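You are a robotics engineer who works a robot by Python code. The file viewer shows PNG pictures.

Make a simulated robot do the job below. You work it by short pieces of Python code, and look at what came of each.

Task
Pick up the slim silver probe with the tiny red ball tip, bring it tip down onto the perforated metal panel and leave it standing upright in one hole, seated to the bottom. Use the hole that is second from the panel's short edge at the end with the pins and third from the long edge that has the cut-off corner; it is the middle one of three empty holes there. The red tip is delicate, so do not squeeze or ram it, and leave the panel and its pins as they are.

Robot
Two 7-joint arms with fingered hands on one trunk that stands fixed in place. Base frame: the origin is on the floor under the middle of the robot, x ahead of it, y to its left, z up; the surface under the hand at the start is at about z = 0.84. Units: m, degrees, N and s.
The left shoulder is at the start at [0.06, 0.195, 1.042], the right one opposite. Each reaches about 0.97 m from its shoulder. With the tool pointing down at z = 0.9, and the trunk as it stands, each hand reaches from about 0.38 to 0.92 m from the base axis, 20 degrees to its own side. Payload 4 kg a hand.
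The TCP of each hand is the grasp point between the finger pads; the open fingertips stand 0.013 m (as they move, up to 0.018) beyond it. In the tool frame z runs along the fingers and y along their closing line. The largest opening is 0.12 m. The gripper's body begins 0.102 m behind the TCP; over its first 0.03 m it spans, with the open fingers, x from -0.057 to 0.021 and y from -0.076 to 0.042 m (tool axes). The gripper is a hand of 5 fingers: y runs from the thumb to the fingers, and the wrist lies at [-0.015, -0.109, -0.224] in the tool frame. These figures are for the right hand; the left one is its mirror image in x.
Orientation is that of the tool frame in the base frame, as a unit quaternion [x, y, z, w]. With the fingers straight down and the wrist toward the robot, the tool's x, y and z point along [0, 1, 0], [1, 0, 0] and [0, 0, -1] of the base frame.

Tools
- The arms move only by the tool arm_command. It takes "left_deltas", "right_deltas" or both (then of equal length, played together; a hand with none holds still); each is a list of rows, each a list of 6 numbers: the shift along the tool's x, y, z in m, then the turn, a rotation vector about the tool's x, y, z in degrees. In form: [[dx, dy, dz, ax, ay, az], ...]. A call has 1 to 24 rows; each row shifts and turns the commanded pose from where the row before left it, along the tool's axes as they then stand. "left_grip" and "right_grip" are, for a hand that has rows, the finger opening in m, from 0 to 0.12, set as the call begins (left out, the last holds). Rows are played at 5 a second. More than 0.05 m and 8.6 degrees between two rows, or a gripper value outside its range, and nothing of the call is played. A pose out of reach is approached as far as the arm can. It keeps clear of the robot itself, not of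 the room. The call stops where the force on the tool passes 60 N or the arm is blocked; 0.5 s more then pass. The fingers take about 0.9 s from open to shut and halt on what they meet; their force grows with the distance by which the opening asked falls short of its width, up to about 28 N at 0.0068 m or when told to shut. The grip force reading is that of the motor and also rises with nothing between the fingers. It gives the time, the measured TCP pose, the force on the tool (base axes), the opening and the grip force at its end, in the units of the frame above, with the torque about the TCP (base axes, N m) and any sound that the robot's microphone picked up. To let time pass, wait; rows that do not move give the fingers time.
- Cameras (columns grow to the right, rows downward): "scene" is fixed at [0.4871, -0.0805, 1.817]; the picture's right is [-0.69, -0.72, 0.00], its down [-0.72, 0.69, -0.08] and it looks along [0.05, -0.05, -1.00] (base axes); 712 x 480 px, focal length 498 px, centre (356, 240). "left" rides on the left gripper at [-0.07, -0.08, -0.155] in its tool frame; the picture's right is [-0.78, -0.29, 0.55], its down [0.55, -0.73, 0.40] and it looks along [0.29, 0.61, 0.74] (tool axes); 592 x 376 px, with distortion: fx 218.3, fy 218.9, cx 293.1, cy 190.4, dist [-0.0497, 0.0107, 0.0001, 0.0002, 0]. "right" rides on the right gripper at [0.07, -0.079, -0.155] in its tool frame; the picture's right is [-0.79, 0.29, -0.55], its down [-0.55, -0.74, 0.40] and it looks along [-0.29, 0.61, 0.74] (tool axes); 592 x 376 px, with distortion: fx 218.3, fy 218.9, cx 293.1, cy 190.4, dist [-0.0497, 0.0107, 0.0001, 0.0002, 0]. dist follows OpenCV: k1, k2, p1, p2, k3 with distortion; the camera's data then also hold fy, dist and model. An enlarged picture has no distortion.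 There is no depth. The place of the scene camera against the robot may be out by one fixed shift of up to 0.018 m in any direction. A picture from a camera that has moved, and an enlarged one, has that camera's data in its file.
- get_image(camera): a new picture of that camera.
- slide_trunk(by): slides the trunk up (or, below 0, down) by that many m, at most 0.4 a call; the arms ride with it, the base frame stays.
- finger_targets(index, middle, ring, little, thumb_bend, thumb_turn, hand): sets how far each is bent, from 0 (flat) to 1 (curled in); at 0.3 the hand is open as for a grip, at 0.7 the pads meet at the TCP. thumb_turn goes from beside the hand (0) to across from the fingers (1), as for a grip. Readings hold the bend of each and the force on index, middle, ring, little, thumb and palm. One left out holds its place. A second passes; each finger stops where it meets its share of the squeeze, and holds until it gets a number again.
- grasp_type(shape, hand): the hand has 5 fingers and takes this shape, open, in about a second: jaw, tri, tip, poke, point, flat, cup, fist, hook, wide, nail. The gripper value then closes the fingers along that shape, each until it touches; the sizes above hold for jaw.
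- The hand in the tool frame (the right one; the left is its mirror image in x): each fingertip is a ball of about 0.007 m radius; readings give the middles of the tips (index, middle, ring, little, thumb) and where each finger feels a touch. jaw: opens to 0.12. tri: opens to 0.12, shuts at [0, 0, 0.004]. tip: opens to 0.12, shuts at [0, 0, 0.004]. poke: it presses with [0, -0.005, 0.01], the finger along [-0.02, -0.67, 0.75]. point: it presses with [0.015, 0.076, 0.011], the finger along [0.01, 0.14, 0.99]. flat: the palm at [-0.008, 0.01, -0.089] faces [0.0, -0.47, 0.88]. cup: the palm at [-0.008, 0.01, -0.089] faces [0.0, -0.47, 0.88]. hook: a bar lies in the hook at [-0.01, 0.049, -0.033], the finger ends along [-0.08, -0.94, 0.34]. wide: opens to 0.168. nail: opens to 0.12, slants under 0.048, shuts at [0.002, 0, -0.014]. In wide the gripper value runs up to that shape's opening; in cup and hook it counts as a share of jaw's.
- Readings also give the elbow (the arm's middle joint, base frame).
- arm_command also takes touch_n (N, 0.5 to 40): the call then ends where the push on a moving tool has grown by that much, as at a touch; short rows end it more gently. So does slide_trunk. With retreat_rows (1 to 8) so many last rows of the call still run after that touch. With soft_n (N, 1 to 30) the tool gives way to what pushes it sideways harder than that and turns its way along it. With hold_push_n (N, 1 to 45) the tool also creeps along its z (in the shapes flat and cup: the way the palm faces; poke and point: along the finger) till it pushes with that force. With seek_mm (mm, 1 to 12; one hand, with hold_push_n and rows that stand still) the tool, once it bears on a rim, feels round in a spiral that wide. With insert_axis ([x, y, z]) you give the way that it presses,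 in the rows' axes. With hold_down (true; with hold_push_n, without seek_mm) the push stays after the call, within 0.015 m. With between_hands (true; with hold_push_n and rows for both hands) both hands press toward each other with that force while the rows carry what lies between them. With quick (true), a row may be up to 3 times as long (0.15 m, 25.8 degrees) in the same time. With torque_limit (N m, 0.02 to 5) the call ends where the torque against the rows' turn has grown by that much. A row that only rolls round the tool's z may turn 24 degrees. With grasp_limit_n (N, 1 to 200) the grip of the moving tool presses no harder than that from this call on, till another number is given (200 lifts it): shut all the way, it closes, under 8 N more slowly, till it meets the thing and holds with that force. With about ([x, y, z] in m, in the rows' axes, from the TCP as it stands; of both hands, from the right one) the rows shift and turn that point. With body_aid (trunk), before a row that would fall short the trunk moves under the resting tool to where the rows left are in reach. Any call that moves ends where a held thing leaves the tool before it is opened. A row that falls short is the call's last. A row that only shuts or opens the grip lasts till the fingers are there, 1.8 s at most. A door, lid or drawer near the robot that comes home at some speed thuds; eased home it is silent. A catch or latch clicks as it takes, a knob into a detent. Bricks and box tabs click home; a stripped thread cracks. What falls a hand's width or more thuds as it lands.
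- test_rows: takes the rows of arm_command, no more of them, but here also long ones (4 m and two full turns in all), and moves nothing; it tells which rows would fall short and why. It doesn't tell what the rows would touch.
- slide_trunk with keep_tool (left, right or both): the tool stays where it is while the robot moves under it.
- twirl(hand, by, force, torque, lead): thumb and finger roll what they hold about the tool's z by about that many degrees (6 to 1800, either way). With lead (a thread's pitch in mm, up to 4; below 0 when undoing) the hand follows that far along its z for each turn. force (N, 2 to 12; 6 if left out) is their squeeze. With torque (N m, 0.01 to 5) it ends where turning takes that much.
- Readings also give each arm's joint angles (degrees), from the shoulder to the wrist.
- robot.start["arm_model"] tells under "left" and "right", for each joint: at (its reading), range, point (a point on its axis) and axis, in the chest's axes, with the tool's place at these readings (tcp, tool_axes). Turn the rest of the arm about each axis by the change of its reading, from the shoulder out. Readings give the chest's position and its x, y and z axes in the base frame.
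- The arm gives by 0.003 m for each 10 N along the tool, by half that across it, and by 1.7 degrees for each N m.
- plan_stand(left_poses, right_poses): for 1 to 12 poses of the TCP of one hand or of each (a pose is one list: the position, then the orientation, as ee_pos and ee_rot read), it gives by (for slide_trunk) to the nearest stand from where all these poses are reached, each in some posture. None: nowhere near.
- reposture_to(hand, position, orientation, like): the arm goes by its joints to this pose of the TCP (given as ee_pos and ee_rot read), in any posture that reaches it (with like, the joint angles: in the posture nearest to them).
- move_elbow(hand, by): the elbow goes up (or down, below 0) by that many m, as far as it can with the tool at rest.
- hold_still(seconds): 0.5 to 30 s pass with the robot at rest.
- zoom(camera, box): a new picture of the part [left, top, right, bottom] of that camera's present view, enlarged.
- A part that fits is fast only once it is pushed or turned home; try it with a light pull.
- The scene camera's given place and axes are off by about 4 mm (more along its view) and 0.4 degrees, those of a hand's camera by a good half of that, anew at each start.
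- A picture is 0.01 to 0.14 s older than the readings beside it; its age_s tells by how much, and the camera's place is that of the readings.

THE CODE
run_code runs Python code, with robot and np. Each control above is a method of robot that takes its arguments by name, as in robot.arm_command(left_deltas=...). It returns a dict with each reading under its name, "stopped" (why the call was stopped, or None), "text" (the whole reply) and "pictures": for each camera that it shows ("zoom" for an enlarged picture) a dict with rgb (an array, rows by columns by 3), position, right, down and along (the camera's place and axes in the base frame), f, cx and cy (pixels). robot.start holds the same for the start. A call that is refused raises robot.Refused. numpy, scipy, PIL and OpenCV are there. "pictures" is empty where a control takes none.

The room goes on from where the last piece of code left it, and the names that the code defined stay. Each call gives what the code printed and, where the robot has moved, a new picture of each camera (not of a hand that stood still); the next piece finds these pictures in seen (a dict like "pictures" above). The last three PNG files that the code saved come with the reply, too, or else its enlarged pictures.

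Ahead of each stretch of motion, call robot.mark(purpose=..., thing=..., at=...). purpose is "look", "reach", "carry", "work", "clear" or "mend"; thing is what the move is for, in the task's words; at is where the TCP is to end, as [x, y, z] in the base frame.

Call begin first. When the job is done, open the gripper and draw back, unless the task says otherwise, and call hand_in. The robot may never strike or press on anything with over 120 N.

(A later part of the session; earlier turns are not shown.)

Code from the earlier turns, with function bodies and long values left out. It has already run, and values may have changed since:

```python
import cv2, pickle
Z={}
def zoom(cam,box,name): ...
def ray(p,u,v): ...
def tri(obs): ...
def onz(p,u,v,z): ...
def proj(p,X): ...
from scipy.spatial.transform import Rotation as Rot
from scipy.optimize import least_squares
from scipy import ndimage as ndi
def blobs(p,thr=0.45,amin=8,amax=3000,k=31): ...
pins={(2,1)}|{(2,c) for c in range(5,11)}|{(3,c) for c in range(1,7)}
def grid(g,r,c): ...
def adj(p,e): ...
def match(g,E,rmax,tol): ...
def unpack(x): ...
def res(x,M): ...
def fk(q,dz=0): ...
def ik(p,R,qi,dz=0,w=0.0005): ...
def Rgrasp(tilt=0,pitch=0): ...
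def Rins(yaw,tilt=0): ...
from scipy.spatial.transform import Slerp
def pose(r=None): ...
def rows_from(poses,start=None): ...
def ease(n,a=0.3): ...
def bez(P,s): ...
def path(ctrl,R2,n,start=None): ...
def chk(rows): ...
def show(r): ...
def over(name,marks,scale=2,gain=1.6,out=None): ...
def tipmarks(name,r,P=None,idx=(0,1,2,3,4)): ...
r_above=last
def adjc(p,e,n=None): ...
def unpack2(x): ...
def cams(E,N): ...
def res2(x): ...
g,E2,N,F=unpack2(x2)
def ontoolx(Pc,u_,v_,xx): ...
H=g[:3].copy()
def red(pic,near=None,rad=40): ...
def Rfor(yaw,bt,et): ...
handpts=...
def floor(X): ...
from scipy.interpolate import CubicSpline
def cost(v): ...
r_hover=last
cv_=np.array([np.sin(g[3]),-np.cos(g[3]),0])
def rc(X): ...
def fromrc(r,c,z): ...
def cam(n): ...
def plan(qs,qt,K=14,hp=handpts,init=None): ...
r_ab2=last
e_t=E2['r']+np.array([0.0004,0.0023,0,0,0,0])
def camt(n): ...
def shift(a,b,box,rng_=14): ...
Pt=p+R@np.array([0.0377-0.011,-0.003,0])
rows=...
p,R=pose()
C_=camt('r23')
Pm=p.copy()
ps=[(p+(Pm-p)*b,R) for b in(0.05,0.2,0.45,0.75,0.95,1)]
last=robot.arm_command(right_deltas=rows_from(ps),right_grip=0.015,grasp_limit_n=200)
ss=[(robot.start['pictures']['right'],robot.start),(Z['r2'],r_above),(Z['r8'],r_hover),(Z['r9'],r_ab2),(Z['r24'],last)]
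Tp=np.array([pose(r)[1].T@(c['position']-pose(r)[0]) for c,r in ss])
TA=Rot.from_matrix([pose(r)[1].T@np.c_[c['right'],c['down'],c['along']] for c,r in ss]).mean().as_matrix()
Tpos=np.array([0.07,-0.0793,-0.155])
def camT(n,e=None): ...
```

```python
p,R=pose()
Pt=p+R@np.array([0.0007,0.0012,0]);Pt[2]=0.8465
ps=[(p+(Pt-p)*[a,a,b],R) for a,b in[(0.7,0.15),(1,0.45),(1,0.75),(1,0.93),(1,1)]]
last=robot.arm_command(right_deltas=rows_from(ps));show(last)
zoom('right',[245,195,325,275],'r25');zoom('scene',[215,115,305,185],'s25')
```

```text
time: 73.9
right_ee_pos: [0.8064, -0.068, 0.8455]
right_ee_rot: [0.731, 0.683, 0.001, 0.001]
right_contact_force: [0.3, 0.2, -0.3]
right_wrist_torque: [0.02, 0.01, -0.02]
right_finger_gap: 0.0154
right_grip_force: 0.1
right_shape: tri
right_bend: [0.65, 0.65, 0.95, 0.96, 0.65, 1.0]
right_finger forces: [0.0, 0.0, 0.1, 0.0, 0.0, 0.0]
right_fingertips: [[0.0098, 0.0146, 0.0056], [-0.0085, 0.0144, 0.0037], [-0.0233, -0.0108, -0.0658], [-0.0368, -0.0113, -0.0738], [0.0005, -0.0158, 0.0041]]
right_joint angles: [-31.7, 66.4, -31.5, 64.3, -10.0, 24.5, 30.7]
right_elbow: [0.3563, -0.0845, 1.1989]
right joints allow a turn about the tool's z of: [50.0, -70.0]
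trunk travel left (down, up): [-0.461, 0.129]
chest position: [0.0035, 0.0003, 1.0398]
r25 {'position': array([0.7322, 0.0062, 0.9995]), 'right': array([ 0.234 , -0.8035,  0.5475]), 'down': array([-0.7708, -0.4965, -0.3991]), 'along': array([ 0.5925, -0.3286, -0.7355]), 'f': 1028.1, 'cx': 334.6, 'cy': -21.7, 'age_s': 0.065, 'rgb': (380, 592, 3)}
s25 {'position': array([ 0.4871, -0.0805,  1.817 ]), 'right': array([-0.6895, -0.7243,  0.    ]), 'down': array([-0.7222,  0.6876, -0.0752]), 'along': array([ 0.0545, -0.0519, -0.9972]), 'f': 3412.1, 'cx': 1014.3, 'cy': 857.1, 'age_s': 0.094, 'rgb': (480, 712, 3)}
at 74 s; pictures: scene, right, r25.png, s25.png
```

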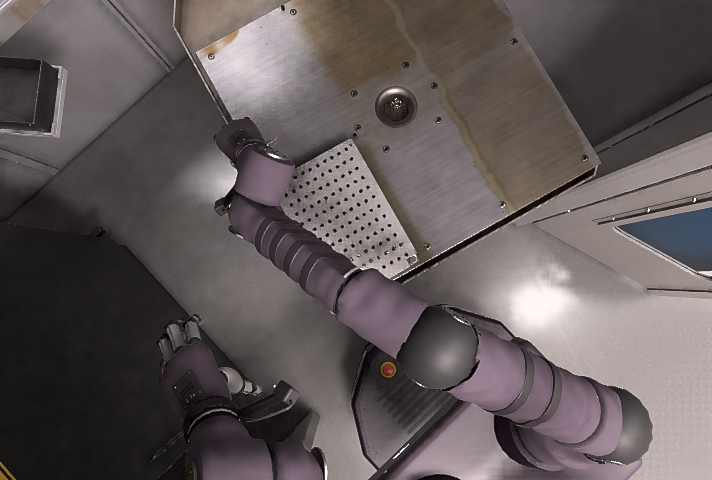

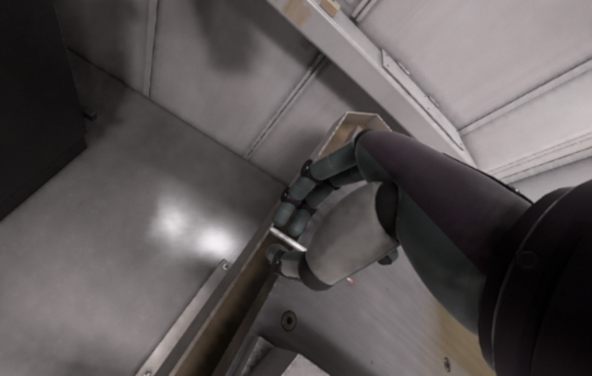

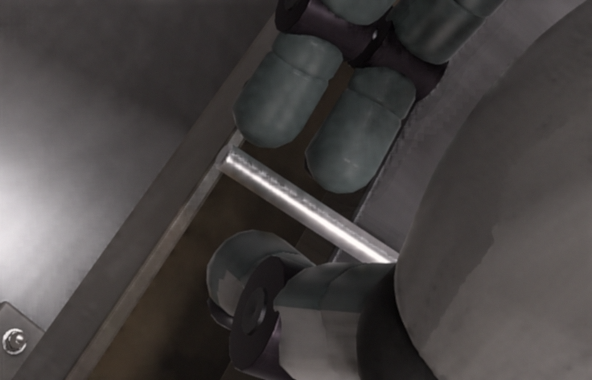

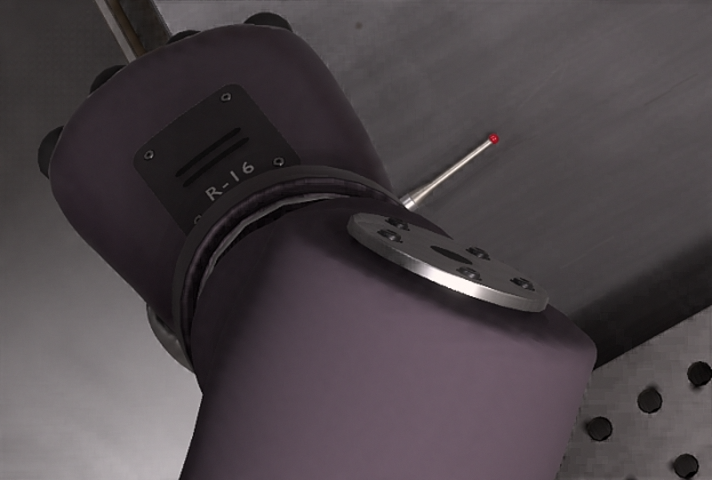

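```python
a=onz(camT('r25'),225,156,0.0042);b=onz(camT('r25'),385,259,0.0042);print(a,b,onz(camT('r25'),361,200,0.0064))
dx=float(np.clip(a[0]-0.0115,-0.001,0.0));dy=float(np.clip((a[1]+b[1])/2+0.0012,-0.0015,0.0015));print(dx,dy)
last=robot.arm_command(right_deltas=[[dx,dy,-0.0005,0,0,0]]+[[0]*6]*5,right_grip=0.0,grasp_limit_n=6);show(last)
zoom('right',[245,195,325,275],'r26');zoom('scene',[215,115,305,185],'s26');zoom('right',[310,245,390,305],'r26b')
```

```text
[ 0.0117 -0.      0.0042] [-0.0254 -0.0008  0.0042] [-0.018   0.0083  0.0064]
0.0 0.0007668426752685186
time: 75.9
right_ee_pos: [0.8079, -0.068, 0.8467]
right_ee_rot: [0.731, 0.683, 0.001, 0.001]
right_contact_force: [-0.6, 0.4, -0.4]
right_mean force: [-0.02, -0.06, 0.0]
right_wrist_torque: [-0.01, 0.0, -0.01]
right_finger_gap: 0.0007
right_grip_force: 6.1
right_shape: tri
right_bend: [0.69, 0.7, 1.0, 1.0, 0.69, 1.0]
right_finger forces: [3.0, 2.7, 0.0, 0.0, 5.7, 0.1]
right_fingertips: [[0.0095, 0.007, 0.005], [-0.0085, 0.0068, 0.0042], [-0.0242, -0.0079, -0.0765], [-0.0369, -0.0079, -0.0832], [0.0008, -0.0099, 0.0039]]
right_touch: [[0.0089, 0.002, 0.0052], [-0.0096, 0.0015, 0.0043], -, -, [0.0003, -0.003, 0.0042]]
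right_joint angles: [-31.6, 66.4, -31.4, 64.0, -10.1, 24.7, 30.6]
right_elbow: [0.3563, -0.0845, 1.1989]
right joints allow a turn about the tool's z of: [50.0, -60.0]
trunk travel left (down, up): [-0.461, 0.129]
chest position: [0.0036, 0.0003, 1.0398]
r26 {'position': array([0.7333, 0.0074, 1.0006]), 'right': array([ 0.2355, -0.8024,  0.5483]), 'down': array([-0.7699, -0.4984, -0.3986]), 'along': array([ 0.5931, -0.3284, -0.7351]), 'f': 1028.1, 'cx': 334.6, 'cy': -21.7, 'age_s': 0.092, 'rgb': (380, 592, 3)}
s26 {'position': array([ 0.4871, -0.0805,  1.817 ]), 'right': array([-0.6895, -0.7243,  0.    ]), 'down': array([-0.7222,  0.6876, -0.0752]), 'along': array([ 0.0545, -0.0519, -0.9972]), 'f': 3412.1, 'cx': 1014.3, 'cy': 857.1, 'age_s': 0.087, 'rgb': (480, 712, 3)}
r26b {'position': array([0.7333, 0.0074, 1.0006]), 'right': array([ 0.2355, -0.8024,  0.5483]), 'down': array([-0.7699, -0.4984, -0.3986]), 'along': array([ 0.5931, -0.3284, -0.7351]), 'f': 1332.3, 'cx': -57.9, 'cy': -333.3, 'age_s': 0.092, 'rgb': (380, 592, 3)}
at 76 s; pictures: scene, right, r26.png, s26.png, r26b.png
```

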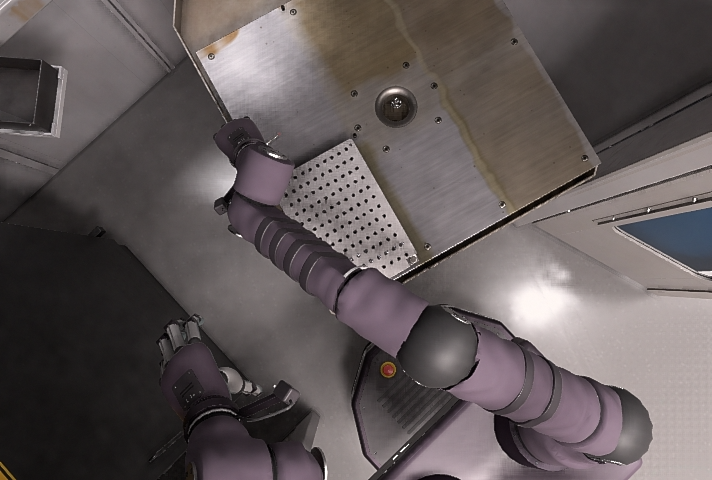

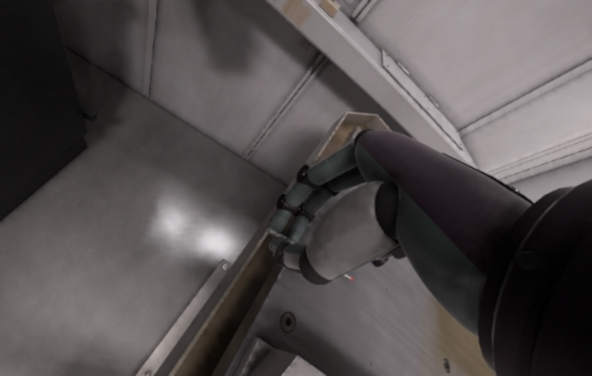

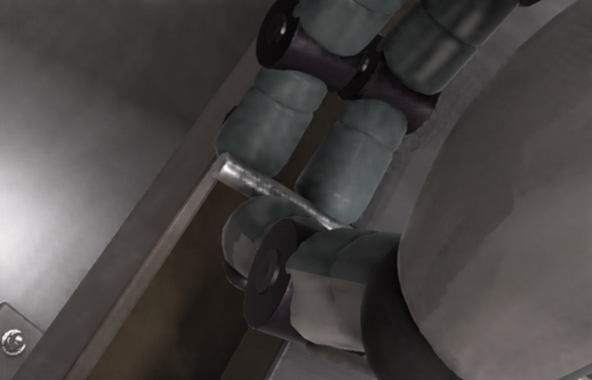

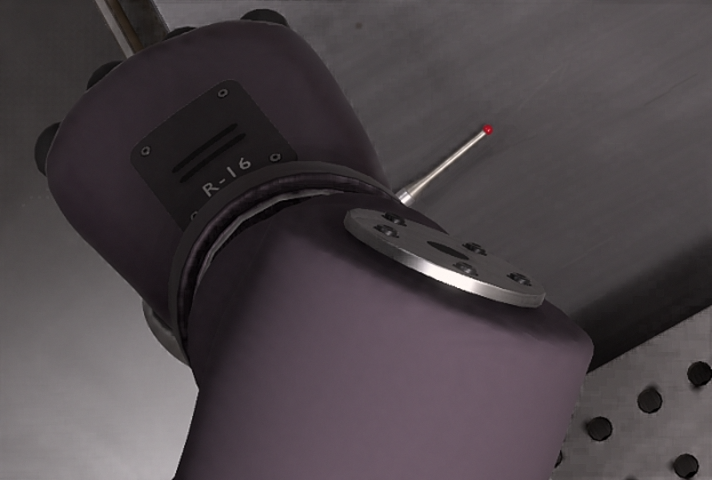

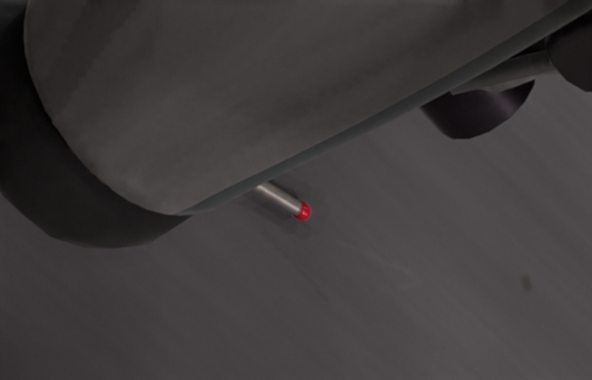

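```python
p,R=pose()
robot.mark(purpose='carry',thing='slim silver probe',at=[0.501,-0.063,0.940])
ps=[(p+[0,0,dz]+dc*cv_,R) for dz,dc in[(0.003,0),(0.008,0),(0.015,0.002),(0.022,0.009),(0.027,0.020),(0.030,0.031),(0.031,0.036)]]
last=robot.arm_command(right_deltas=rows_from(ps));show(last)
zoom('right',[245,195,325,275],'r27');zoom('scene',[235,105,325,175],'s27');zoom('right',[310,245,390,305],'r27b')
print(red(Z['r26b']),red(Z['r27b']))
```

```text
time: 77.8
right_ee_pos: [0.7998, -0.103, 0.8772]
right_ee_rot: [0.731, 0.683, 0.001, 0.0]
right_contact_force: [0.6, -0.2, -1.4]
right_wrist_torque: [0.01, 0.0, -0.01]
right_finger_gap: 0.0006
right_grip_force: 6.0
right_shape: tri
right_bend: [0.69, 0.7, 1.0, 1.0, 0.69, 1.0]
right_finger forces: [3.1, 2.7, 0.1, 0.0, 5.7, 0.0]
right_fingertips: [[0.0095, 0.007, 0.005], [-0.0085, 0.0068, 0.0042], [-0.0244, -0.0062, -0.0791], [-0.0373, -0.0063, -0.0833], [0.0008, -0.0099, 0.0039]]
right_touch: [[0.0097, 0.0021, 0.0054], [-0.0084, 0.0016, 0.004], -, -, [0.0, -0.0027, 0.0037]]
right_joint angles: [-30.7, 60.3, -31.0, 68.4, -10.0, 24.8, 26.7]
right_elbow: [0.3477, -0.1037, 1.2299]
right joints allow a turn about the tool's z of: [60.0, -70.0]
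trunk travel left (down, up): [-0.461, 0.129]
chest position: [0.0035, 0.0002, 1.0398]
r27 {'position': array([ 0.725 , -0.0288,  1.0323]), 'right': array([ 0.2355, -0.8027,  0.5479]), 'down': array([-0.7695, -0.4984, -0.3994]), 'along': array([ 0.5936, -0.3275, -0.735 ]), 'f': 1028.1, 'cx': 334.6, 'cy': -21.7, 'age_s': 0.069, 'rgb': (380, 592, 3)}
s27 {'position': array([ 0.4871, -0.0805,  1.817 ]), 'right': array([-0.6895, -0.7243,  0.    ]), 'down': array([-0.7222,  0.6876, -0.0752]), 'along': array([ 0.0545, -0.0519, -0.9972]), 'f': 3412.1, 'cx': 877.1, 'cy': 925.7, 'age_s': 0.064, 'rgb': (480, 712, 3)}
r27b {'position': array([ 0.725 , -0.0288,  1.0323]), 'right': array([ 0.2355, -0.8027,  0.5479]), 'down': array([-0.7695, -0.4984, -0.3994]), 'along': array([ 0.5936, -0.3275, -0.735 ]), 'f': 1332.3, 'cx': -57.9, 'cy': -333.3, 'age_s': 0.069, 'rgb': (380, 592, 3)}
(np.float64(304.1923076923077), np.float64(212.16826923076923), 208) (np.float64(302.056338028169), np.float64(212.3755868544601), 213)
at 78 s; pictures: scene, right, r27.png, s27.png, r27b.png
```

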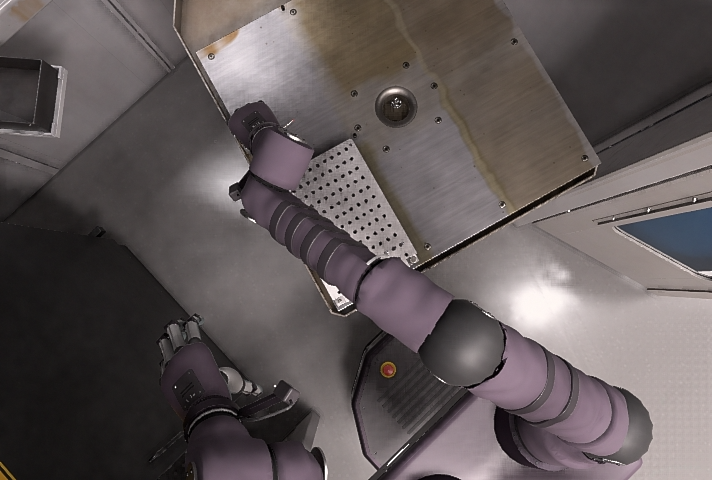

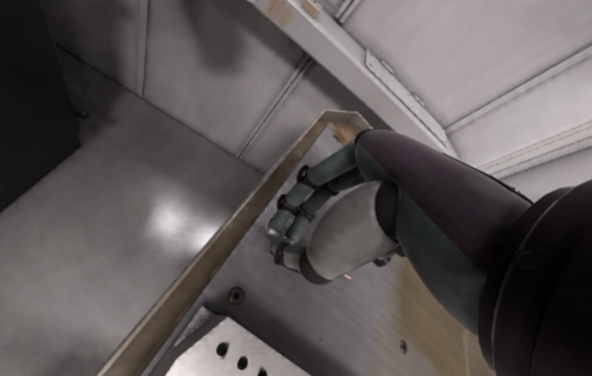

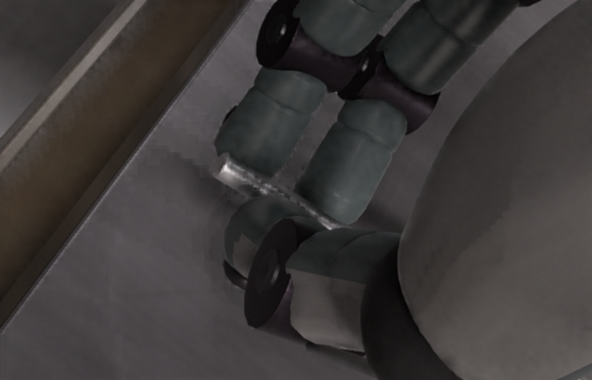

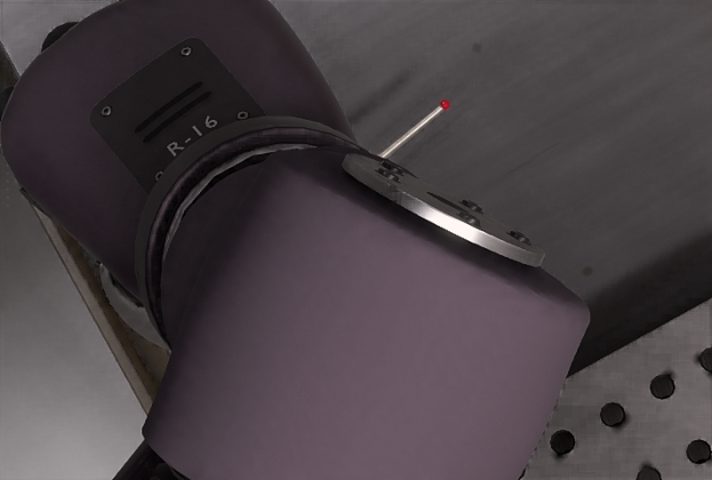

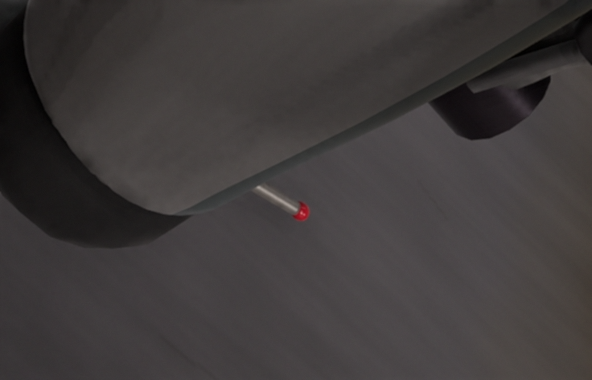

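```python
p,R=pose()
Xb,e=tri([(cam('s27'),*red(Z['s27'])[:2]),(cam('r27b'),*red(Z['r27b'])[:2])]);print('ball',Xb,e,R.T@(Xb-p))
b_t=onz(camT('r26b'),*red(Z['r26b'])[:2],0.0046);e_t_=onz(camT('r26'),219,167,0.0048);print(b_t,e_t_,np.linalg.norm(b_t-e_t_))
bt=b_t+[0.001,0.001,0.0004];et=e_t_+[0.001,0.001,0]
YAW=-16
Ri=Rfor(YAW,bt,et);Ph=H+[0,0,0.058]-Ri@bt
qn=np.array(last['right_joint angles']);qs,_=ik(p,R,qn)
qt,e=ik(Ph,Ri,np.array([-75,55,-35,116,104,-80,55.]));print(Ph,qt.round(),e)
hp=handpts.copy();hp[0]=bt;hp[1]=[0,0,0.014]
Q=plan(qs,qt,K=16,hp=hp);cs=CubicSpline(np.linspace(0,1,len(Q)),Q)
ps=[fk(cs(s_))[:2] for s_ in ease(24,0.25)];ps[-1]=(Ph,Ri)
for s_,(a,b) in list(zip(ease(24,0.25),ps))[::2]:print(cs(s_).round(),rc(a).round(3),'ball',rc(a+b@bt).round(3))
rows=rows_from(ps);chk(rows);print(robot.test_rows(right_deltas=rows)['text'])
print(robot.test_rows(right_deltas=rows_from(ps[1:-1:2]+[ps[-1],(Ph-[0,0,0.045],Ri),(Ph-[0,0,0.092],Ri)]))['text'])
```

```text
ball [ 0.7945 -0.1876  0.8744] [0.0002, 0.0002] [-0.0848  0.0005  0.0026]
[-0.0865 -0.0006  0.0046] [ 0.0117 -0.0022  0.0048] 0.09822530658498069
[ 0.4997 -0.0629  1.0218] [-76.  54. -35. 115. 108. -83.  55.] 4.250092179010515e-06
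[-31.  60. -31.  69.  -9.  24.  27.] [ 0.294 -0.034  0.884] ball [0.309 0.05  0.877]
[-34.  57. -35.  74.  -3.  20.  27.] [ 0.286 -0.034  0.907] ball [0.297 0.049 0.893]
[-40.  52. -40.  83.   6.  11.  28.] [ 0.271 -0.035  0.938] ball [0.275 0.047 0.912]
[-48.  47. -46.  94.  18.  -1.  28.] [ 0.249 -0.034  0.966] ball [0.247 0.042 0.925]
[-55.  45. -49. 104.  30. -14.  29.] [ 0.224 -0.032  0.987] ball [0.217 0.035 0.934]
[-62.  43. -51. 112.  42. -27.  31.] [ 0.195 -0.029  1.005] ball [0.186 0.028 0.941]
[-67.  43. -50. 117.  54. -40.  34.] [ 0.164 -0.024  1.02 ] ball [0.154 0.021 0.948]
[-72.  45. -48. 120.  66. -52.  37.] [ 0.129 -0.019  1.033] ball [0.121 0.016 0.955]
[-75.  47. -45. 121.  78. -62.  42.] [ 0.093 -0.013  1.042] ball [0.087 0.01  0.96 ]
[-77.  49. -41. 119.  90. -72.  47.] [ 0.053 -0.007  1.044] ball [0.053 0.006 0.959]
[-77.  52. -38. 117. 100. -79.  51.] [ 0.02  -0.003  1.036] ball [0.023 0.002 0.951]
[-76.  53. -36. 115. 106. -83.  54.] [0.    0.    1.025] ball [0.005 0.    0.94 ]
max step 0.02 6.96 24
every row is in reach
right fingertips at the last pose, as now bent (base frame): [[0.502, -0.07, 1.031], [0.502, -0.07, 1.013], [0.425, -0.034, 0.998], [0.42, -0.032, 0.984], [0.505, -0.055, 1.022]]
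every row is in reach
right fingertips at the last pose, as now bent (base frame): [[0.502, -0.07, 0.939], [0.502, -0.07, 0.921], [0.425, -0.034, 0.906], [0.421, -0.031, 0.892], [0.506, -0.054, 0.93]]
at 78 s; pictures: scene
```

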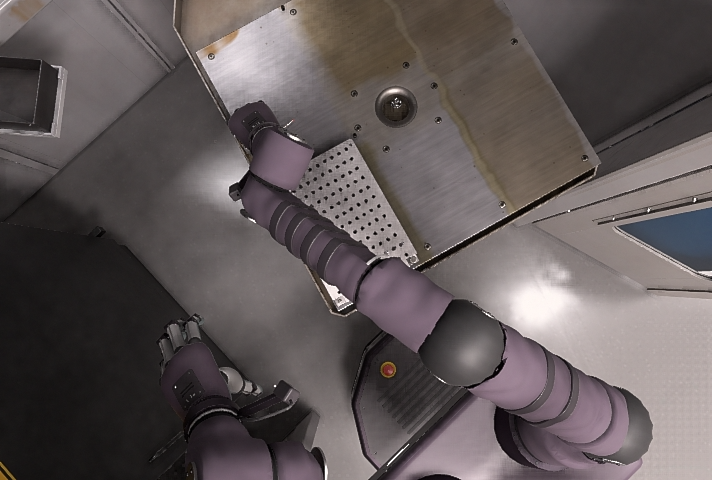

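```python
robot.mark(purpose='carry',thing='slim silver probe',at=[float(Ph[0]),float(Ph[1]),float(Ph[2]-0.082)])
last=robot.arm_command(right_deltas=rows);show(last)
p,R=pose();print(p-Ph,np.degrees(Rot.from_matrix(R@Ri.T).as_rotvec()))
zoom('right',[320,250,440,350],'r28');zoom('left',[480,150,592,260],'l28');zoom('scene',[320,240,400,310],'s28')
```

```text
time: 83.1
right_ee_pos: [0.4988, -0.0621, 1.0214]
right_ee_rot: [0.699, -0.103, 0.701, 0.093]
right_contact_force: [0.2, 0.5, -0.6]
right_wrist_torque: [-0.02, -0.02, 0.0]
right_finger_gap: 0.0008
right_grip_force: 6.1
right_shape: tri
right_bend: [0.7, 0.7, 1.0, 1.0, 0.69, 1.0]
right_finger forces: [3.1, 2.7, 0.0, 0.0, 5.9, 0.0]
right_fingertips: [[0.0075, 0.0061, 0.0046], [-0.0085, 0.0068, 0.0042], [-0.0244, -0.0062, -0.0791], [-0.0373, -0.0063, -0.0833], [-0.0004, -0.009, 0.0039]]
right_touch: [[0.0083, 0.0011, 0.0051], [-0.0084, 0.0026, 0.0036], -, -, [-0.0004, -0.0032, 0.004]]
right_joint angles: [-94.0, 66.9, -56.9, 116.5, 122.6, -65.3, 45.6]
right_elbow: [0.0681, 0.0797, 1.2691]
right joints allow a turn about the tool's z of: [30.0, -40.0]
trunk travel left (down, up): [-0.461, 0.129]
chest position: [0.0019, 0.0014, 1.039]
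[-0.0009  0.0008 -0.0004] [-0.1427 -0.1306  0.0595]
r28 {'position': array([0.3722, 0.056 , 1.093 ]), 'right': array([-0.6022, -0.118 , -0.7895]), 'down': array([ 0.5872,  0.6044, -0.5383]), 'along': array([ 0.5408, -0.7878, -0.2947]), 'f': 780.5, 'cx': -26.2, 'cy': -213.6, 'age_s': 0.084, 'rgb': (380, 592, 3)}
l28 {'position': array([0.456 , 0.0831, 1.2297]), 'right': array([-0.2927, -0.7859, -0.5447]), 'down': array([-0.7351,  0.5492, -0.3975]), 'along': array([ 0.6115,  0.2841, -0.7385]), 'f': 712.7, 'cx': -446.1, 'cy': 139.5, 'age_s': 0.088, 'rgb': (380, 592, 3)}
s28 {'position': array([ 0.4871, -0.0805,  1.817 ]), 'right': array([-0.6895, -0.7243,  0.    ]), 'down': array([-0.7222,  0.6876, -0.0752]), 'along': array([ 0.0545, -0.0519, -0.9972]), 'f': 3412.1, 'cx': 328.6, 'cy': -0.0, 'age_s': 0.079, 'rgb': (480, 712, 3)}
at 83 s; pictures: scene, right, r28.png, l28.png, s28.png
```

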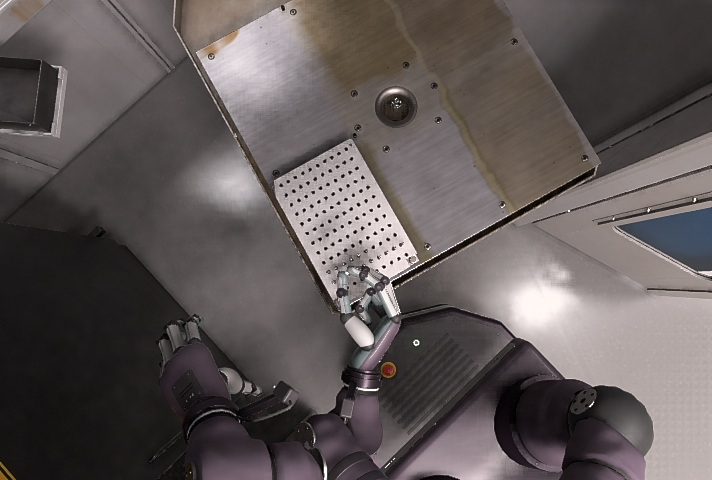

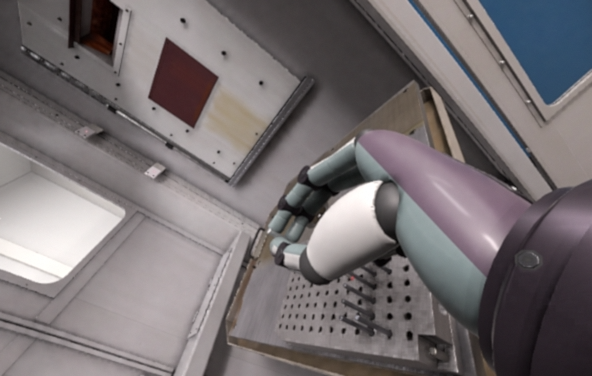

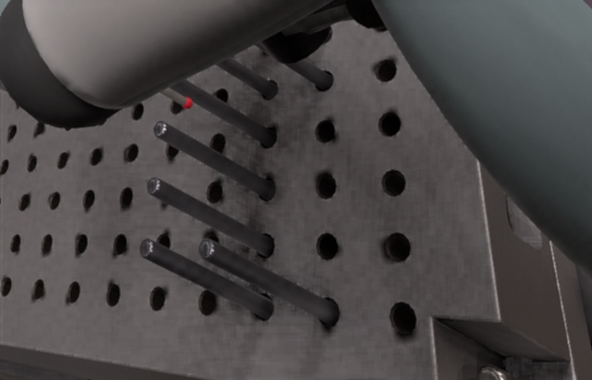

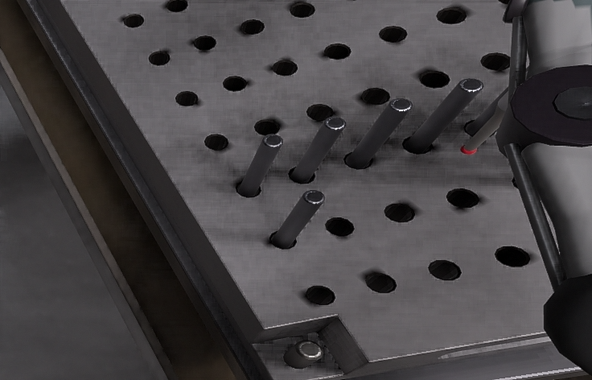

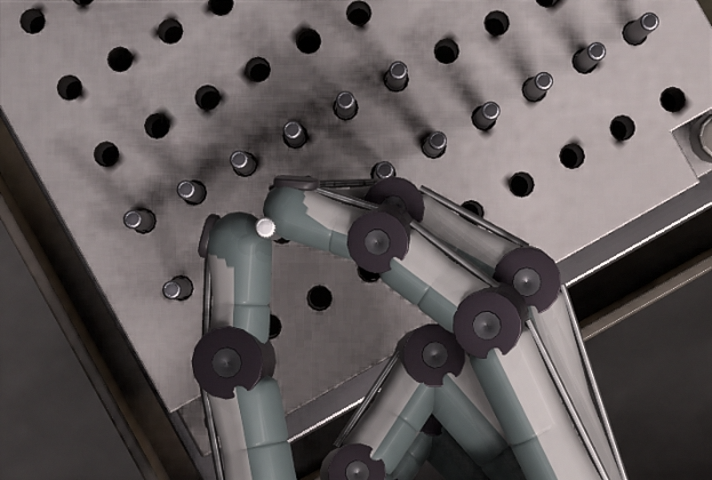

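```python
def holefit(name,Pc,rows_=range(1,7),cols=range(1,8),skip=(),dbg=False):
    """edge-based centre of each empty hole near its predicted place"""
    gimg=cv2.GaussianBlur(cv2.cvtColor(Z[name]['rgb'],cv2.COLOR_RGB2GRAY).astype(np.float32),(0,0),0.7);gimg=np.log(gimg+12)
    out=[];ang=np.linspace(0,2*np.pi,36,endpoint=False);ring=np.c_[np.cos(ang),np.sin(ang),0*ang]
    for r in rows_:
        for c in cols:
            if (r,c) in pins or (r,c) in skip: continue
            X=grid(g,r,c);c0=proj(Pc,X)
            if not(22<c0[0]<gimg.shape[1]-22 and 22<c0[1]<gimg.shape[0]-22): continue
            inn=np.array([proj(Pc,X+0.0029*a) for a in ring])-c0;o_=np.array([proj(Pc,X+0.0040*a) for a in ring])-c0
            def score(d):
                A=ndi.map_coordinates(gimg,(c0+d+inn)[:,::-1].T,order=1);B_=ndi.map_coordinates(gimg,(c0+d+o_)[:,::-1].T,order=1)
                return np.mean(np.clip(B_-A,-1,0.7)),np.mean(B_-A>0.15)
            best=max(((score(np.array([a,b]))[0],a,b) for a in range(-9,10) for b in range(-9,10)))
            best=max(((score(np.array([best[1]+a,best[2]+b]))[0],best[1]+a,best[2]+b) for a in np.arange(-1,1.1,.25) for b in np.arange(-1,1.1,.25)))
            d=np.array(best[1:]);sc,fr=score(d)
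            if fr>0.8: out.append((r,c,*(c0+d)))
    return out
def register(name,P0,extra=(),**kw):
    Pc=P0
    for it in range(2):
        hs=holefit(name,Pc,**kw)
        def f(e):
            P_=adjc(P0,e);o=[]
            for r,c,a,b in hs:o+=list((proj(P_,grid(g,r,c))-(a,b))/0.7)
            for X,a,b in extra:o+=list((proj(P_,X)-(a,b))/1.0)
            return np.r_[o,e[:3]/0.002,e[3:]/np.radians(.3)]
        s=least_squares(f,np.zeros(6),loss='soft_l1',x_scale=0.001);Pc=adjc(P0,s.x)
    print(name,len(hs),'rms px',(np.sqrt(np.mean(s.fun[:-6]**2))*0.7).round(2),s.x[:3],np.degrees(s.x[3:]).round(2),[(r,c) for r,c,_,_ in hs if r==2])
    return Pc,hs
Pl,hl=register('l28',cam('l28'));Pr,hr=register('r28',cam('r28'));Ps,hs_=register('s28',cam('s28'),cols=range(1,11))
bl,br=red(Z['l28']),red(Z['r28']);print(bl,br)
Xb,e=tri([(Pl,*bl[:2]),(Pr,*br[:2])]);print('ball',rc(Xb),e,'tool',R.T@(Xb-p))
Xt=onz(Ps,265.5,227.5,Xb[2]+0.098);print('butt',rc(Xt),'tool',R.T@(Xt-p))
for nm,a,b,z_ in[('mid DIP',397,205,p[2]-0.001),('mid PIP',527,280,p[2]),('idx DIP',378,241,p[2]+0.016),('thumb IP',227,362,p[2]+0.009),('mid nail',312,180,p[2]-0.008),('ring PIP',435,355,p[2]-0.017)]:print(nm,rc(onz(Ps,a,b,z_)))
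over('l28',[(*proj(Pl,grid(g,r,c)),1.5) for r in range(1,6) for c in range(1,7)]+[(*bl[:2],1)],gain=1.6)
over('r28',[(*proj(Pr,grid(g,r,c)),1.5) for r in range(1,6) for c in range(1,7)]+[(*br[:2],1)],gain=1.6)
```

```text
l28 21 rms px 1.31 [-0.0012  0.      0.0008] [0.15 0.19 0.04] [(2, 2), (2, 3), (2, 4)]
r28 17 rms px 1.06 [0.0006 0.0003 0.0011] [-0.28 -0.06  0.18] [(2, 2), (2, 3), (2, 4)]
s28 16 rms px 0.73 [ 0.0001 -0.      0.0002] [ 0.01 -0.04 -0.04] []
(np.float64(467.8493150684931), np.float64(150.84931506849315), 73) (np.float64(187.50537634408602), np.float64(102.95698924731182), 93)
ball [-0.0011 -0.0005  0.9364] [0.0004, 0.0004] tool [-0.085   0.0003  0.0048]
butt [ 0.0007 -0.0008  1.0344] tool [ 0.013  -0.0015  0.0066]
mid DIP [-0.0095  0.0282  1.0204]
mid PIP [-0.0394  0.046   1.0214]
idx DIP [-0.0146  0.0201  1.0374]
thumb IP [-0.0218 -0.0236  1.0304]
mid nail [0.0054 0.0138 1.0134]
ring PIP [-0.0447  0.019   1.0044]
at 83 s; pictures: l28_o.png, r28_o.png
```

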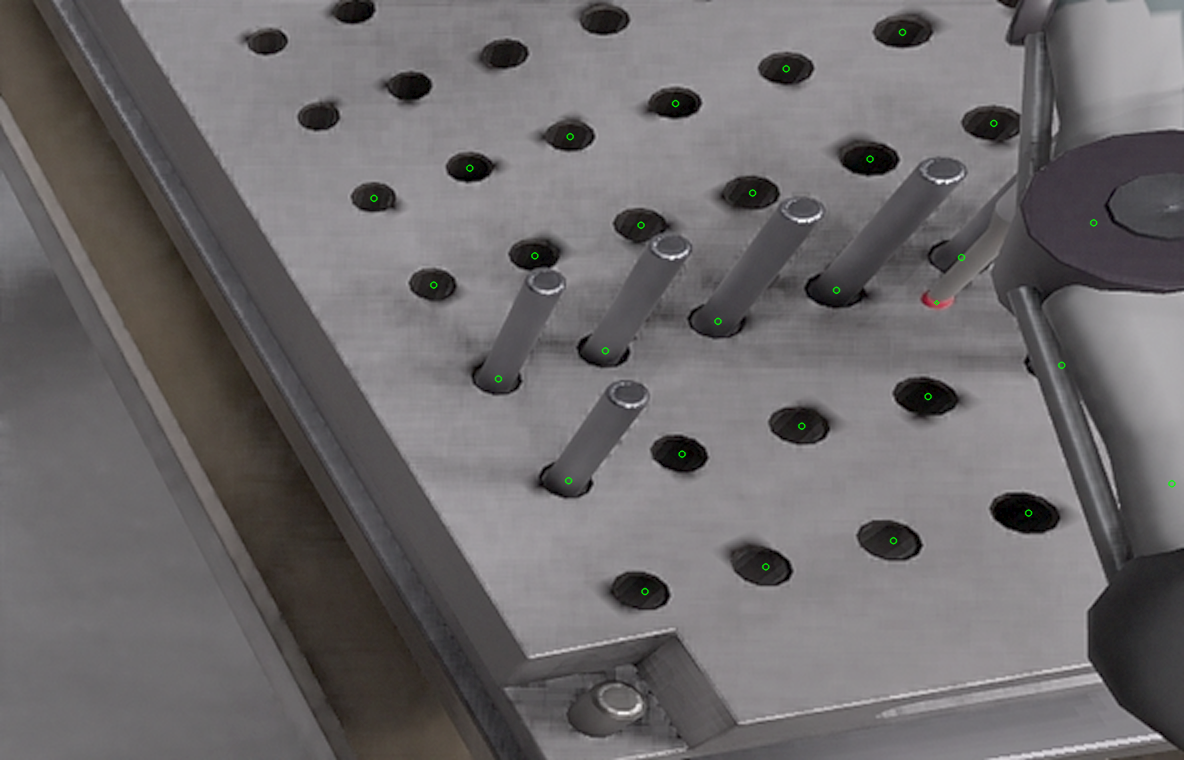

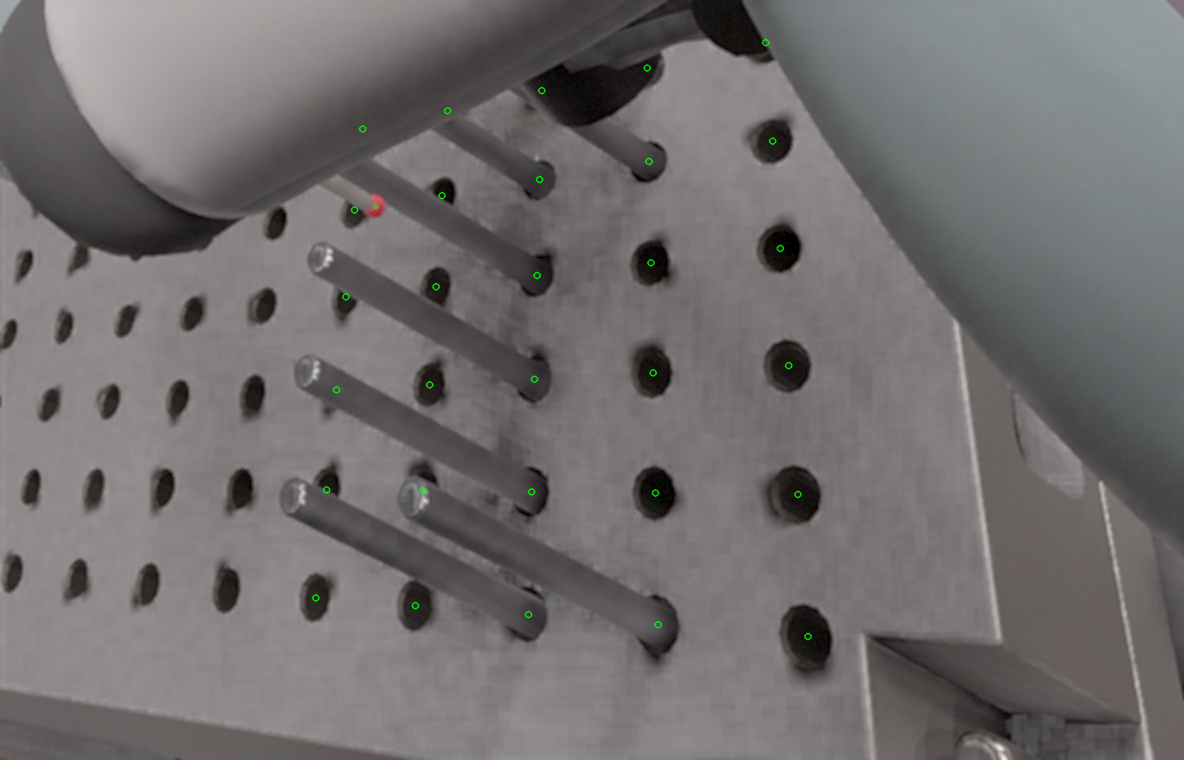

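```python
p,R=pose()
bt=R.T@(Xb-p);et=R.T@(Xt-p)
a=Xt-Xb;a/=np.linalg.norm(a);Rc=Rot.from_rotvec(0.7*np.cross(a,[0,0,1.])).as_matrix()
Rn=Rot.from_euler('z',-10,degrees=True).as_matrix()@Rc@R
Bt=H+[0,0,0.0075]
sl=Slerp([0,1],Rot.from_matrix([R,Rn]));ps=[]
for s_ in ease(8,0.35):
    a_=min(1,1.3*s_);Rk=sl(a_).as_matrix();Bk=Xb+(Bt-Xb)*[a_,a_,s_];ps.append((Bk-Rk@bt,Rk))
rows=rows_from(ps);chk(rows)
t=robot.test_rows(right_deltas=rows_from(ps+[(ps[-1][0]-[0,0,0.042],Rn)]));print(t['text'])
if 'every row' in t['text']:
    last=robot.arm_command(right_deltas=rows+[[0]*6]);show(last)
    zoom('right',[320,245,410,320],'r29');zoom('left',[495,165,592,250],'l29');zoom('scene',[320,240,400,310],'s29')
```

```text
max step 0.0084 2.16 8
every row is in reach
right fingertips at the last pose, as now bent (base frame): [[0.501, -0.069, 0.937], [0.501, -0.07, 0.92], [0.431, -0.021, 0.904], [0.427, -0.018, 0.89], [0.506, -0.055, 0.929]]
time: 85.0
right_ee_pos: [0.4984, -0.062, 0.9722]
right_ee_rot: [0.684, -0.163, 0.694, 0.155]
right_contact_force: [0.6, 0.7, -0.3]
right_wrist_torque: [0.01, 0.01, -0.01]
right_finger_gap: 0.0008
right_grip_force: 5.7
right_shape: tri
right_bend: [0.7, 0.7, 1.0, 1.0, 0.69, 1.0]
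right_finger forces: [3.0, 2.7, 0.0, 0.0, 5.7, 0.0]
right_fingertips: [[0.0075, 0.0061, 0.0046], [-0.0085, 0.0068, 0.0042], [-0.0244, -0.0062, -0.0791], [-0.0373, -0.0063, -0.0833], [-0.0004, -0.009, 0.0039]]
right_touch: [[0.0079, 0.0015, 0.0051], [-0.0092, 0.0019, 0.0037], -, -, [-0.0002, -0.0032, 0.0038]]
right_joint angles: [-86.6, 74.8, -52.2, 107.6, 132.1, -72.8, 45.4]
right_elbow: [0.1112, 0.1024, 1.2222]
right joints allow a turn about the tool's z of: [80.0, -20.0]
trunk travel left (down, up): [-0.461, 0.129]
chest position: [0.002, 0.0015, 1.039]
r29 {'position': array([0.3949, 0.0765, 1.0398]), 'right': array([-0.6062, -0.0165, -0.7951]), 'down': array([ 0.6885,  0.4895, -0.5352]), 'along': array([ 0.3979, -0.8719, -0.2855]), 'f': 1057.6, 'cx': -60.9, 'cy': -265.1, 'age_s': 0.094, 'rgb': (380, 592, 3)}
l29 {'position': array([0.4559, 0.0829, 1.2297]), 'right': array([-0.2927, -0.7858, -0.5448]), 'down': array([-0.735 ,  0.5493, -0.3975]), 'along': array([ 0.6116,  0.2841, -0.7384]), 'f': 922.3, 'cx': -751.5, 'cy': 113.4, 'age_s': 0.064, 'rgb': (380, 592, 3)}
s29 {'position': array([ 0.4871, -0.0805,  1.817 ]), 'right': array([-0.6895, -0.7243,  0.    ]), 'down': array([-0.7222,  0.6876, -0.0752]), 'along': array([ 0.0545, -0.0519, -0.9972]), 'f': 3412.1, 'cx': 328.6, 'cy': -0.0, 'age_s': 0.089, 'rgb': (480, 712, 3)}
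at 85 s; pictures: scene, right, r29.png, l29.png, s29.png
```

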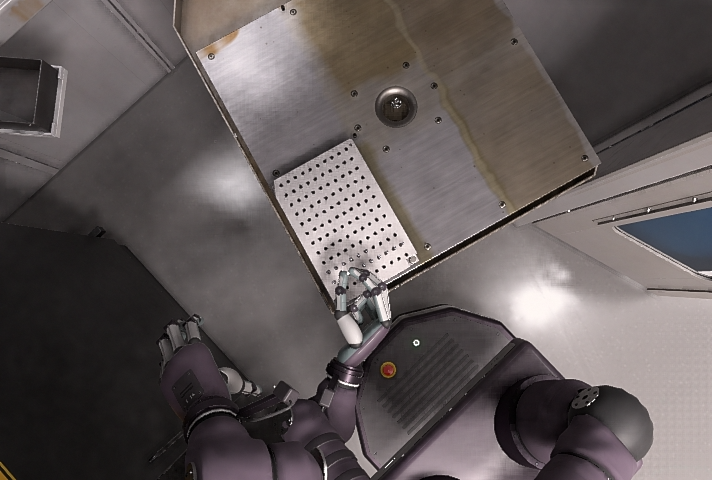

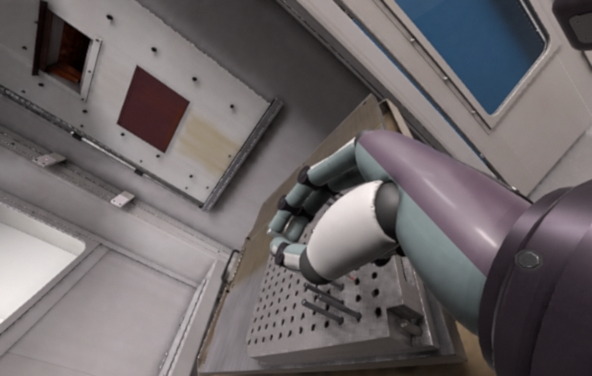

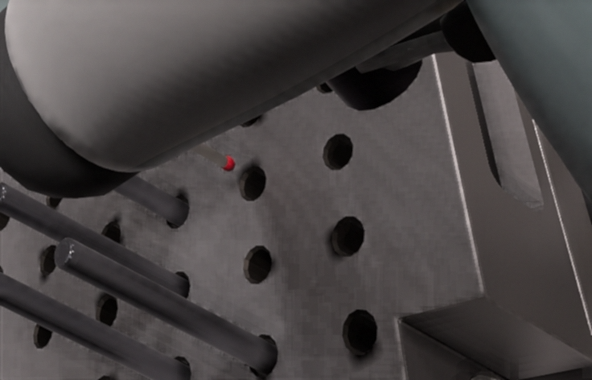

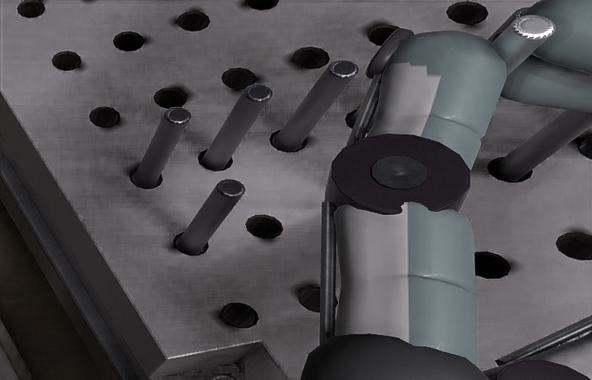

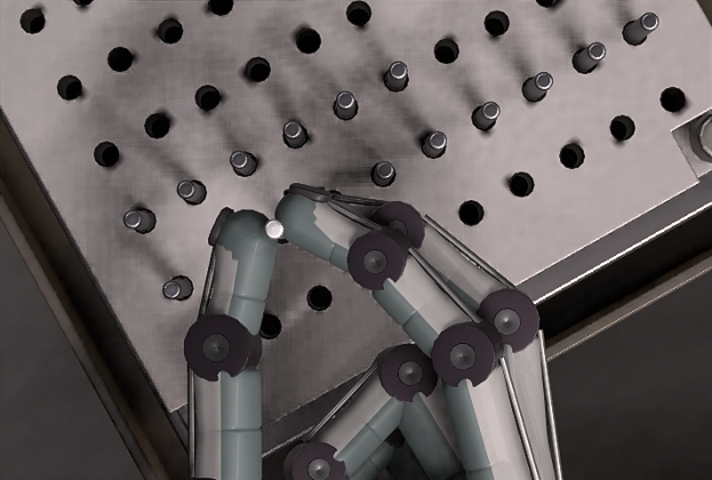

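```python
from scipy.optimize import brentq
p,R=pose()
Pr2,_=register('r29',cam('r29'),rows_=range(1,6),cols=range(1,5));Pl2,_=register('l29',cam('l29'));Ps2,_=register('s29',cam('s29'),cols=range(1,11))
Xt2,e=tri([(Pl2,535,27.5),(Ps2,274,229)]);print('butt',rc(Xt2),e)
br2=red(Z['r29']);o,d=ray(Pr2,*br2[:2])
dist0=np.linalg.norm(Xb-Pr['position']);print('by fixed range',rc(o+d*dist0),dist0)
tt=brentq(lambda t:np.linalg.norm(o+d*t-Xt2)-0.0982,dist0-0.02,dist0+0.03);print('by length',rc(o+d*tt),tt)
print('by kinematics',rc(p+R@bt))
print('ball dir in cam',(np.array(br[:2])-[Z['r28']['cx'],Z['r28']['cy']])/Z['r28']['f'],(np.array(br2[:2])-[Z['r29']['cx'],Z['r29']['cy']])/Z['r29']['f'])
over('r29',[(*proj(Pr2,grid(g,r,c)),1.5) for r in range(1,6) for c in range(1,7)]+[(*proj(Pr2,H+[0,0,h]),0.7) for h in(0.002,0.004,0.006,0.008,0.01)],gain=1.8)
for nm,a,b,z_ in[('mid DIP',399,225,p[2]-0.001),('thumb IP',215,347,p[2]+0.009),('ring PIP',410,372,p[2]-0.017),('ring DIP',319,468,p[2]-0.017)]:print(nm,rc(onz(Ps2,a,b,z_)))
```

```text
r29 7 rms px 1.86 [0.0017 0.0006 0.0023] [-0.32 -0.02  0.15] [(2, 2), (2, 3)]
l29 9 rms px 1.77 [ 0.0001 -0.0005 -0.0001] [ 0.01 -0.09 -0.  ] [(2, 2)]
s29 17 rms px 0.75 [-0.     -0.0001  0.0004] [ 0.01 -0.04 -0.08] []
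butt [-0.      0.      0.9821] [0.0003, 0.0003]
by fixed range [0.0007 0.002  0.8837] 0.2333431004857805
by length [0.0004 0.0018 0.884 ] 0.23296056594282688
by kinematics [-0.0006  0.0006  0.8873]
ball dir in cam [0.2738 0.4056] [0.2741 0.405 ]
mid DIP [-0.0138  0.0271  0.9712]
thumb IP [-0.0178 -0.0267  0.9812]
ring PIP [-0.0473  0.0118  0.9552]
ring DIP [-0.057  -0.0198  0.9552]
at 85 s; pictures: r29_o.png
```

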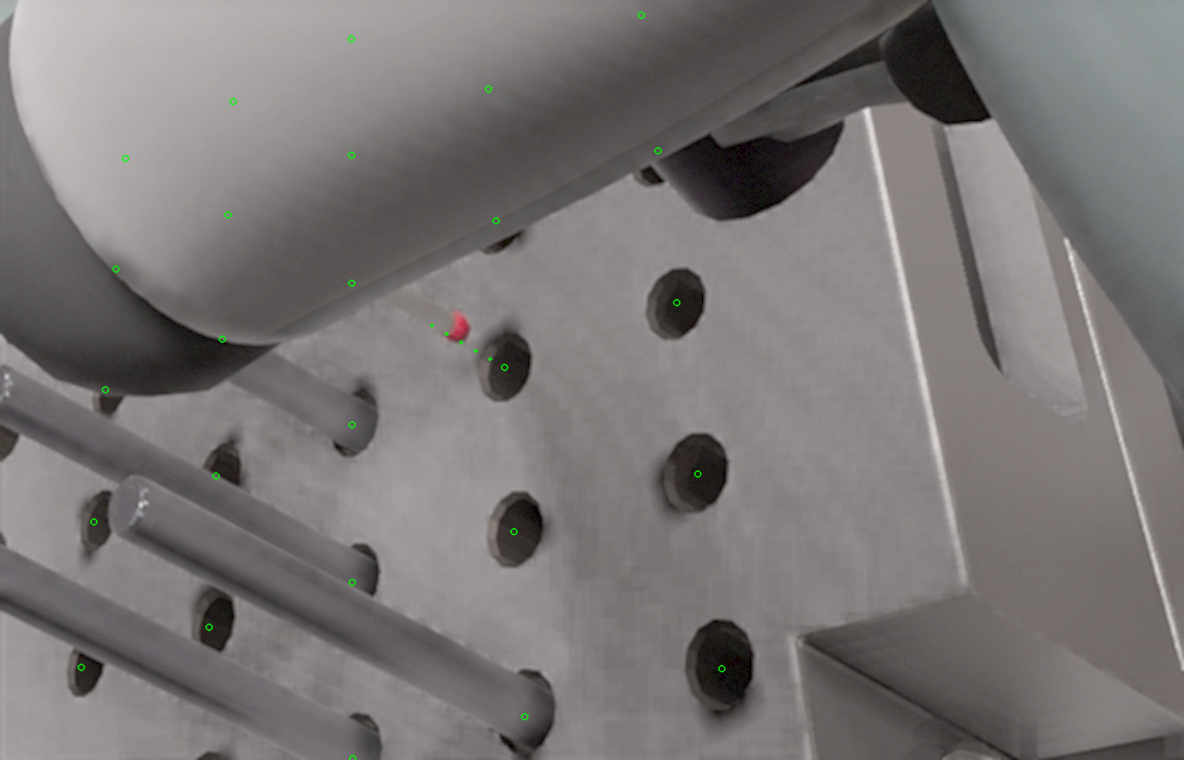

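```python
zoom('right',[255,245,425,365],'r29w');zoom('left',[430,90,592,270],'l29w')
Pw,hw=register('r29w',cam('r29w'),rows_=range(1,13),cols=range(1,5))
def samecam(Pc,name):
    q=dict(Z[name])
    for k in('position','right','down','along'):q[k]=Pc[k]
    return q
o,d=ray(samecam(Pw,'r29'),*br2[:2]);print('range',rc(o+d*dist0))
Plw,_=register('l29w',cam('l29w'),rows_=range(1,13),cols=range(1,11))
Xt2,e=tri([(samecam(Plw,'l29'),535,27.5),(Ps2,274,229)]);print('butt',rc(Xt2),e)
tt=brentq(lambda t:np.linalg.norm(o+d*t-Xt2)-0.0982,dist0-0.02,dist0+0.03);print('by length',rc(o+d*tt))
print('butt+tilt',rc(Xt2+R@(bt-et)))
for nm,a,b in[('pin21',(231,189),(175,290)),('pin33',(343,69),(240,159))]:
    print(nm,rc(tri([(samecam(Plw,'l29'),*a),(Ps2,*b)])[0]))
print(Pw['position'],p+R@Tpos)
```

```text
r29w {'position': array([0.3949, 0.0765, 1.0398]), 'right': array([-0.6062, -0.0165, -0.7951]), 'down': array([ 0.6885,  0.4895, -0.5352]), 'along': array([ 0.3979, -0.8719, -0.2855]), 'f': 653.5, 'cx': 148.9, 'cy': -163.8, 'age_s': 0.094, 'rgb': (380, 592, 3)}
l29w {'position': array([0.4559, 0.0829, 1.2297]), 'right': array([-0.2927, -0.7858, -0.5448]), 'down': array([-0.735 ,  0.5493, -0.3975]), 'along': array([ 0.6116,  0.2841, -0.7384]), 'f': 435.2, 'cx': -42.0, 'cy': 211.8, 'age_s': 0.064, 'rgb': (380, 592, 3)}
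r29w 34 rms px 0.72 [ 0.0001 -0.0005 -0.0005] [-0.31  0.09  0.05] [(2, 2), (2, 3)]
range [-0.0011  0.0005  0.886 ]
l29w 61 rms px 0.53 [-0.0003 -0.0008  0.0002] [-0.04  0.06  0.02] [(2, 2)]
butt [-0.0001  0.      0.9824] [0.0003, 0.0003]
by length [0.0005 0.0017 0.8842]
butt+tilt [-0.0008  0.0003  0.8844]
pin21 [-0.     -0.0315  0.9233]
pin33 [0.0213 0.0001 0.9238]
[0.3959 0.0771 1.038 ] [0.3927 0.0767 1.0416]
at 85 s; pictures: r29w.png, l29w.png
```

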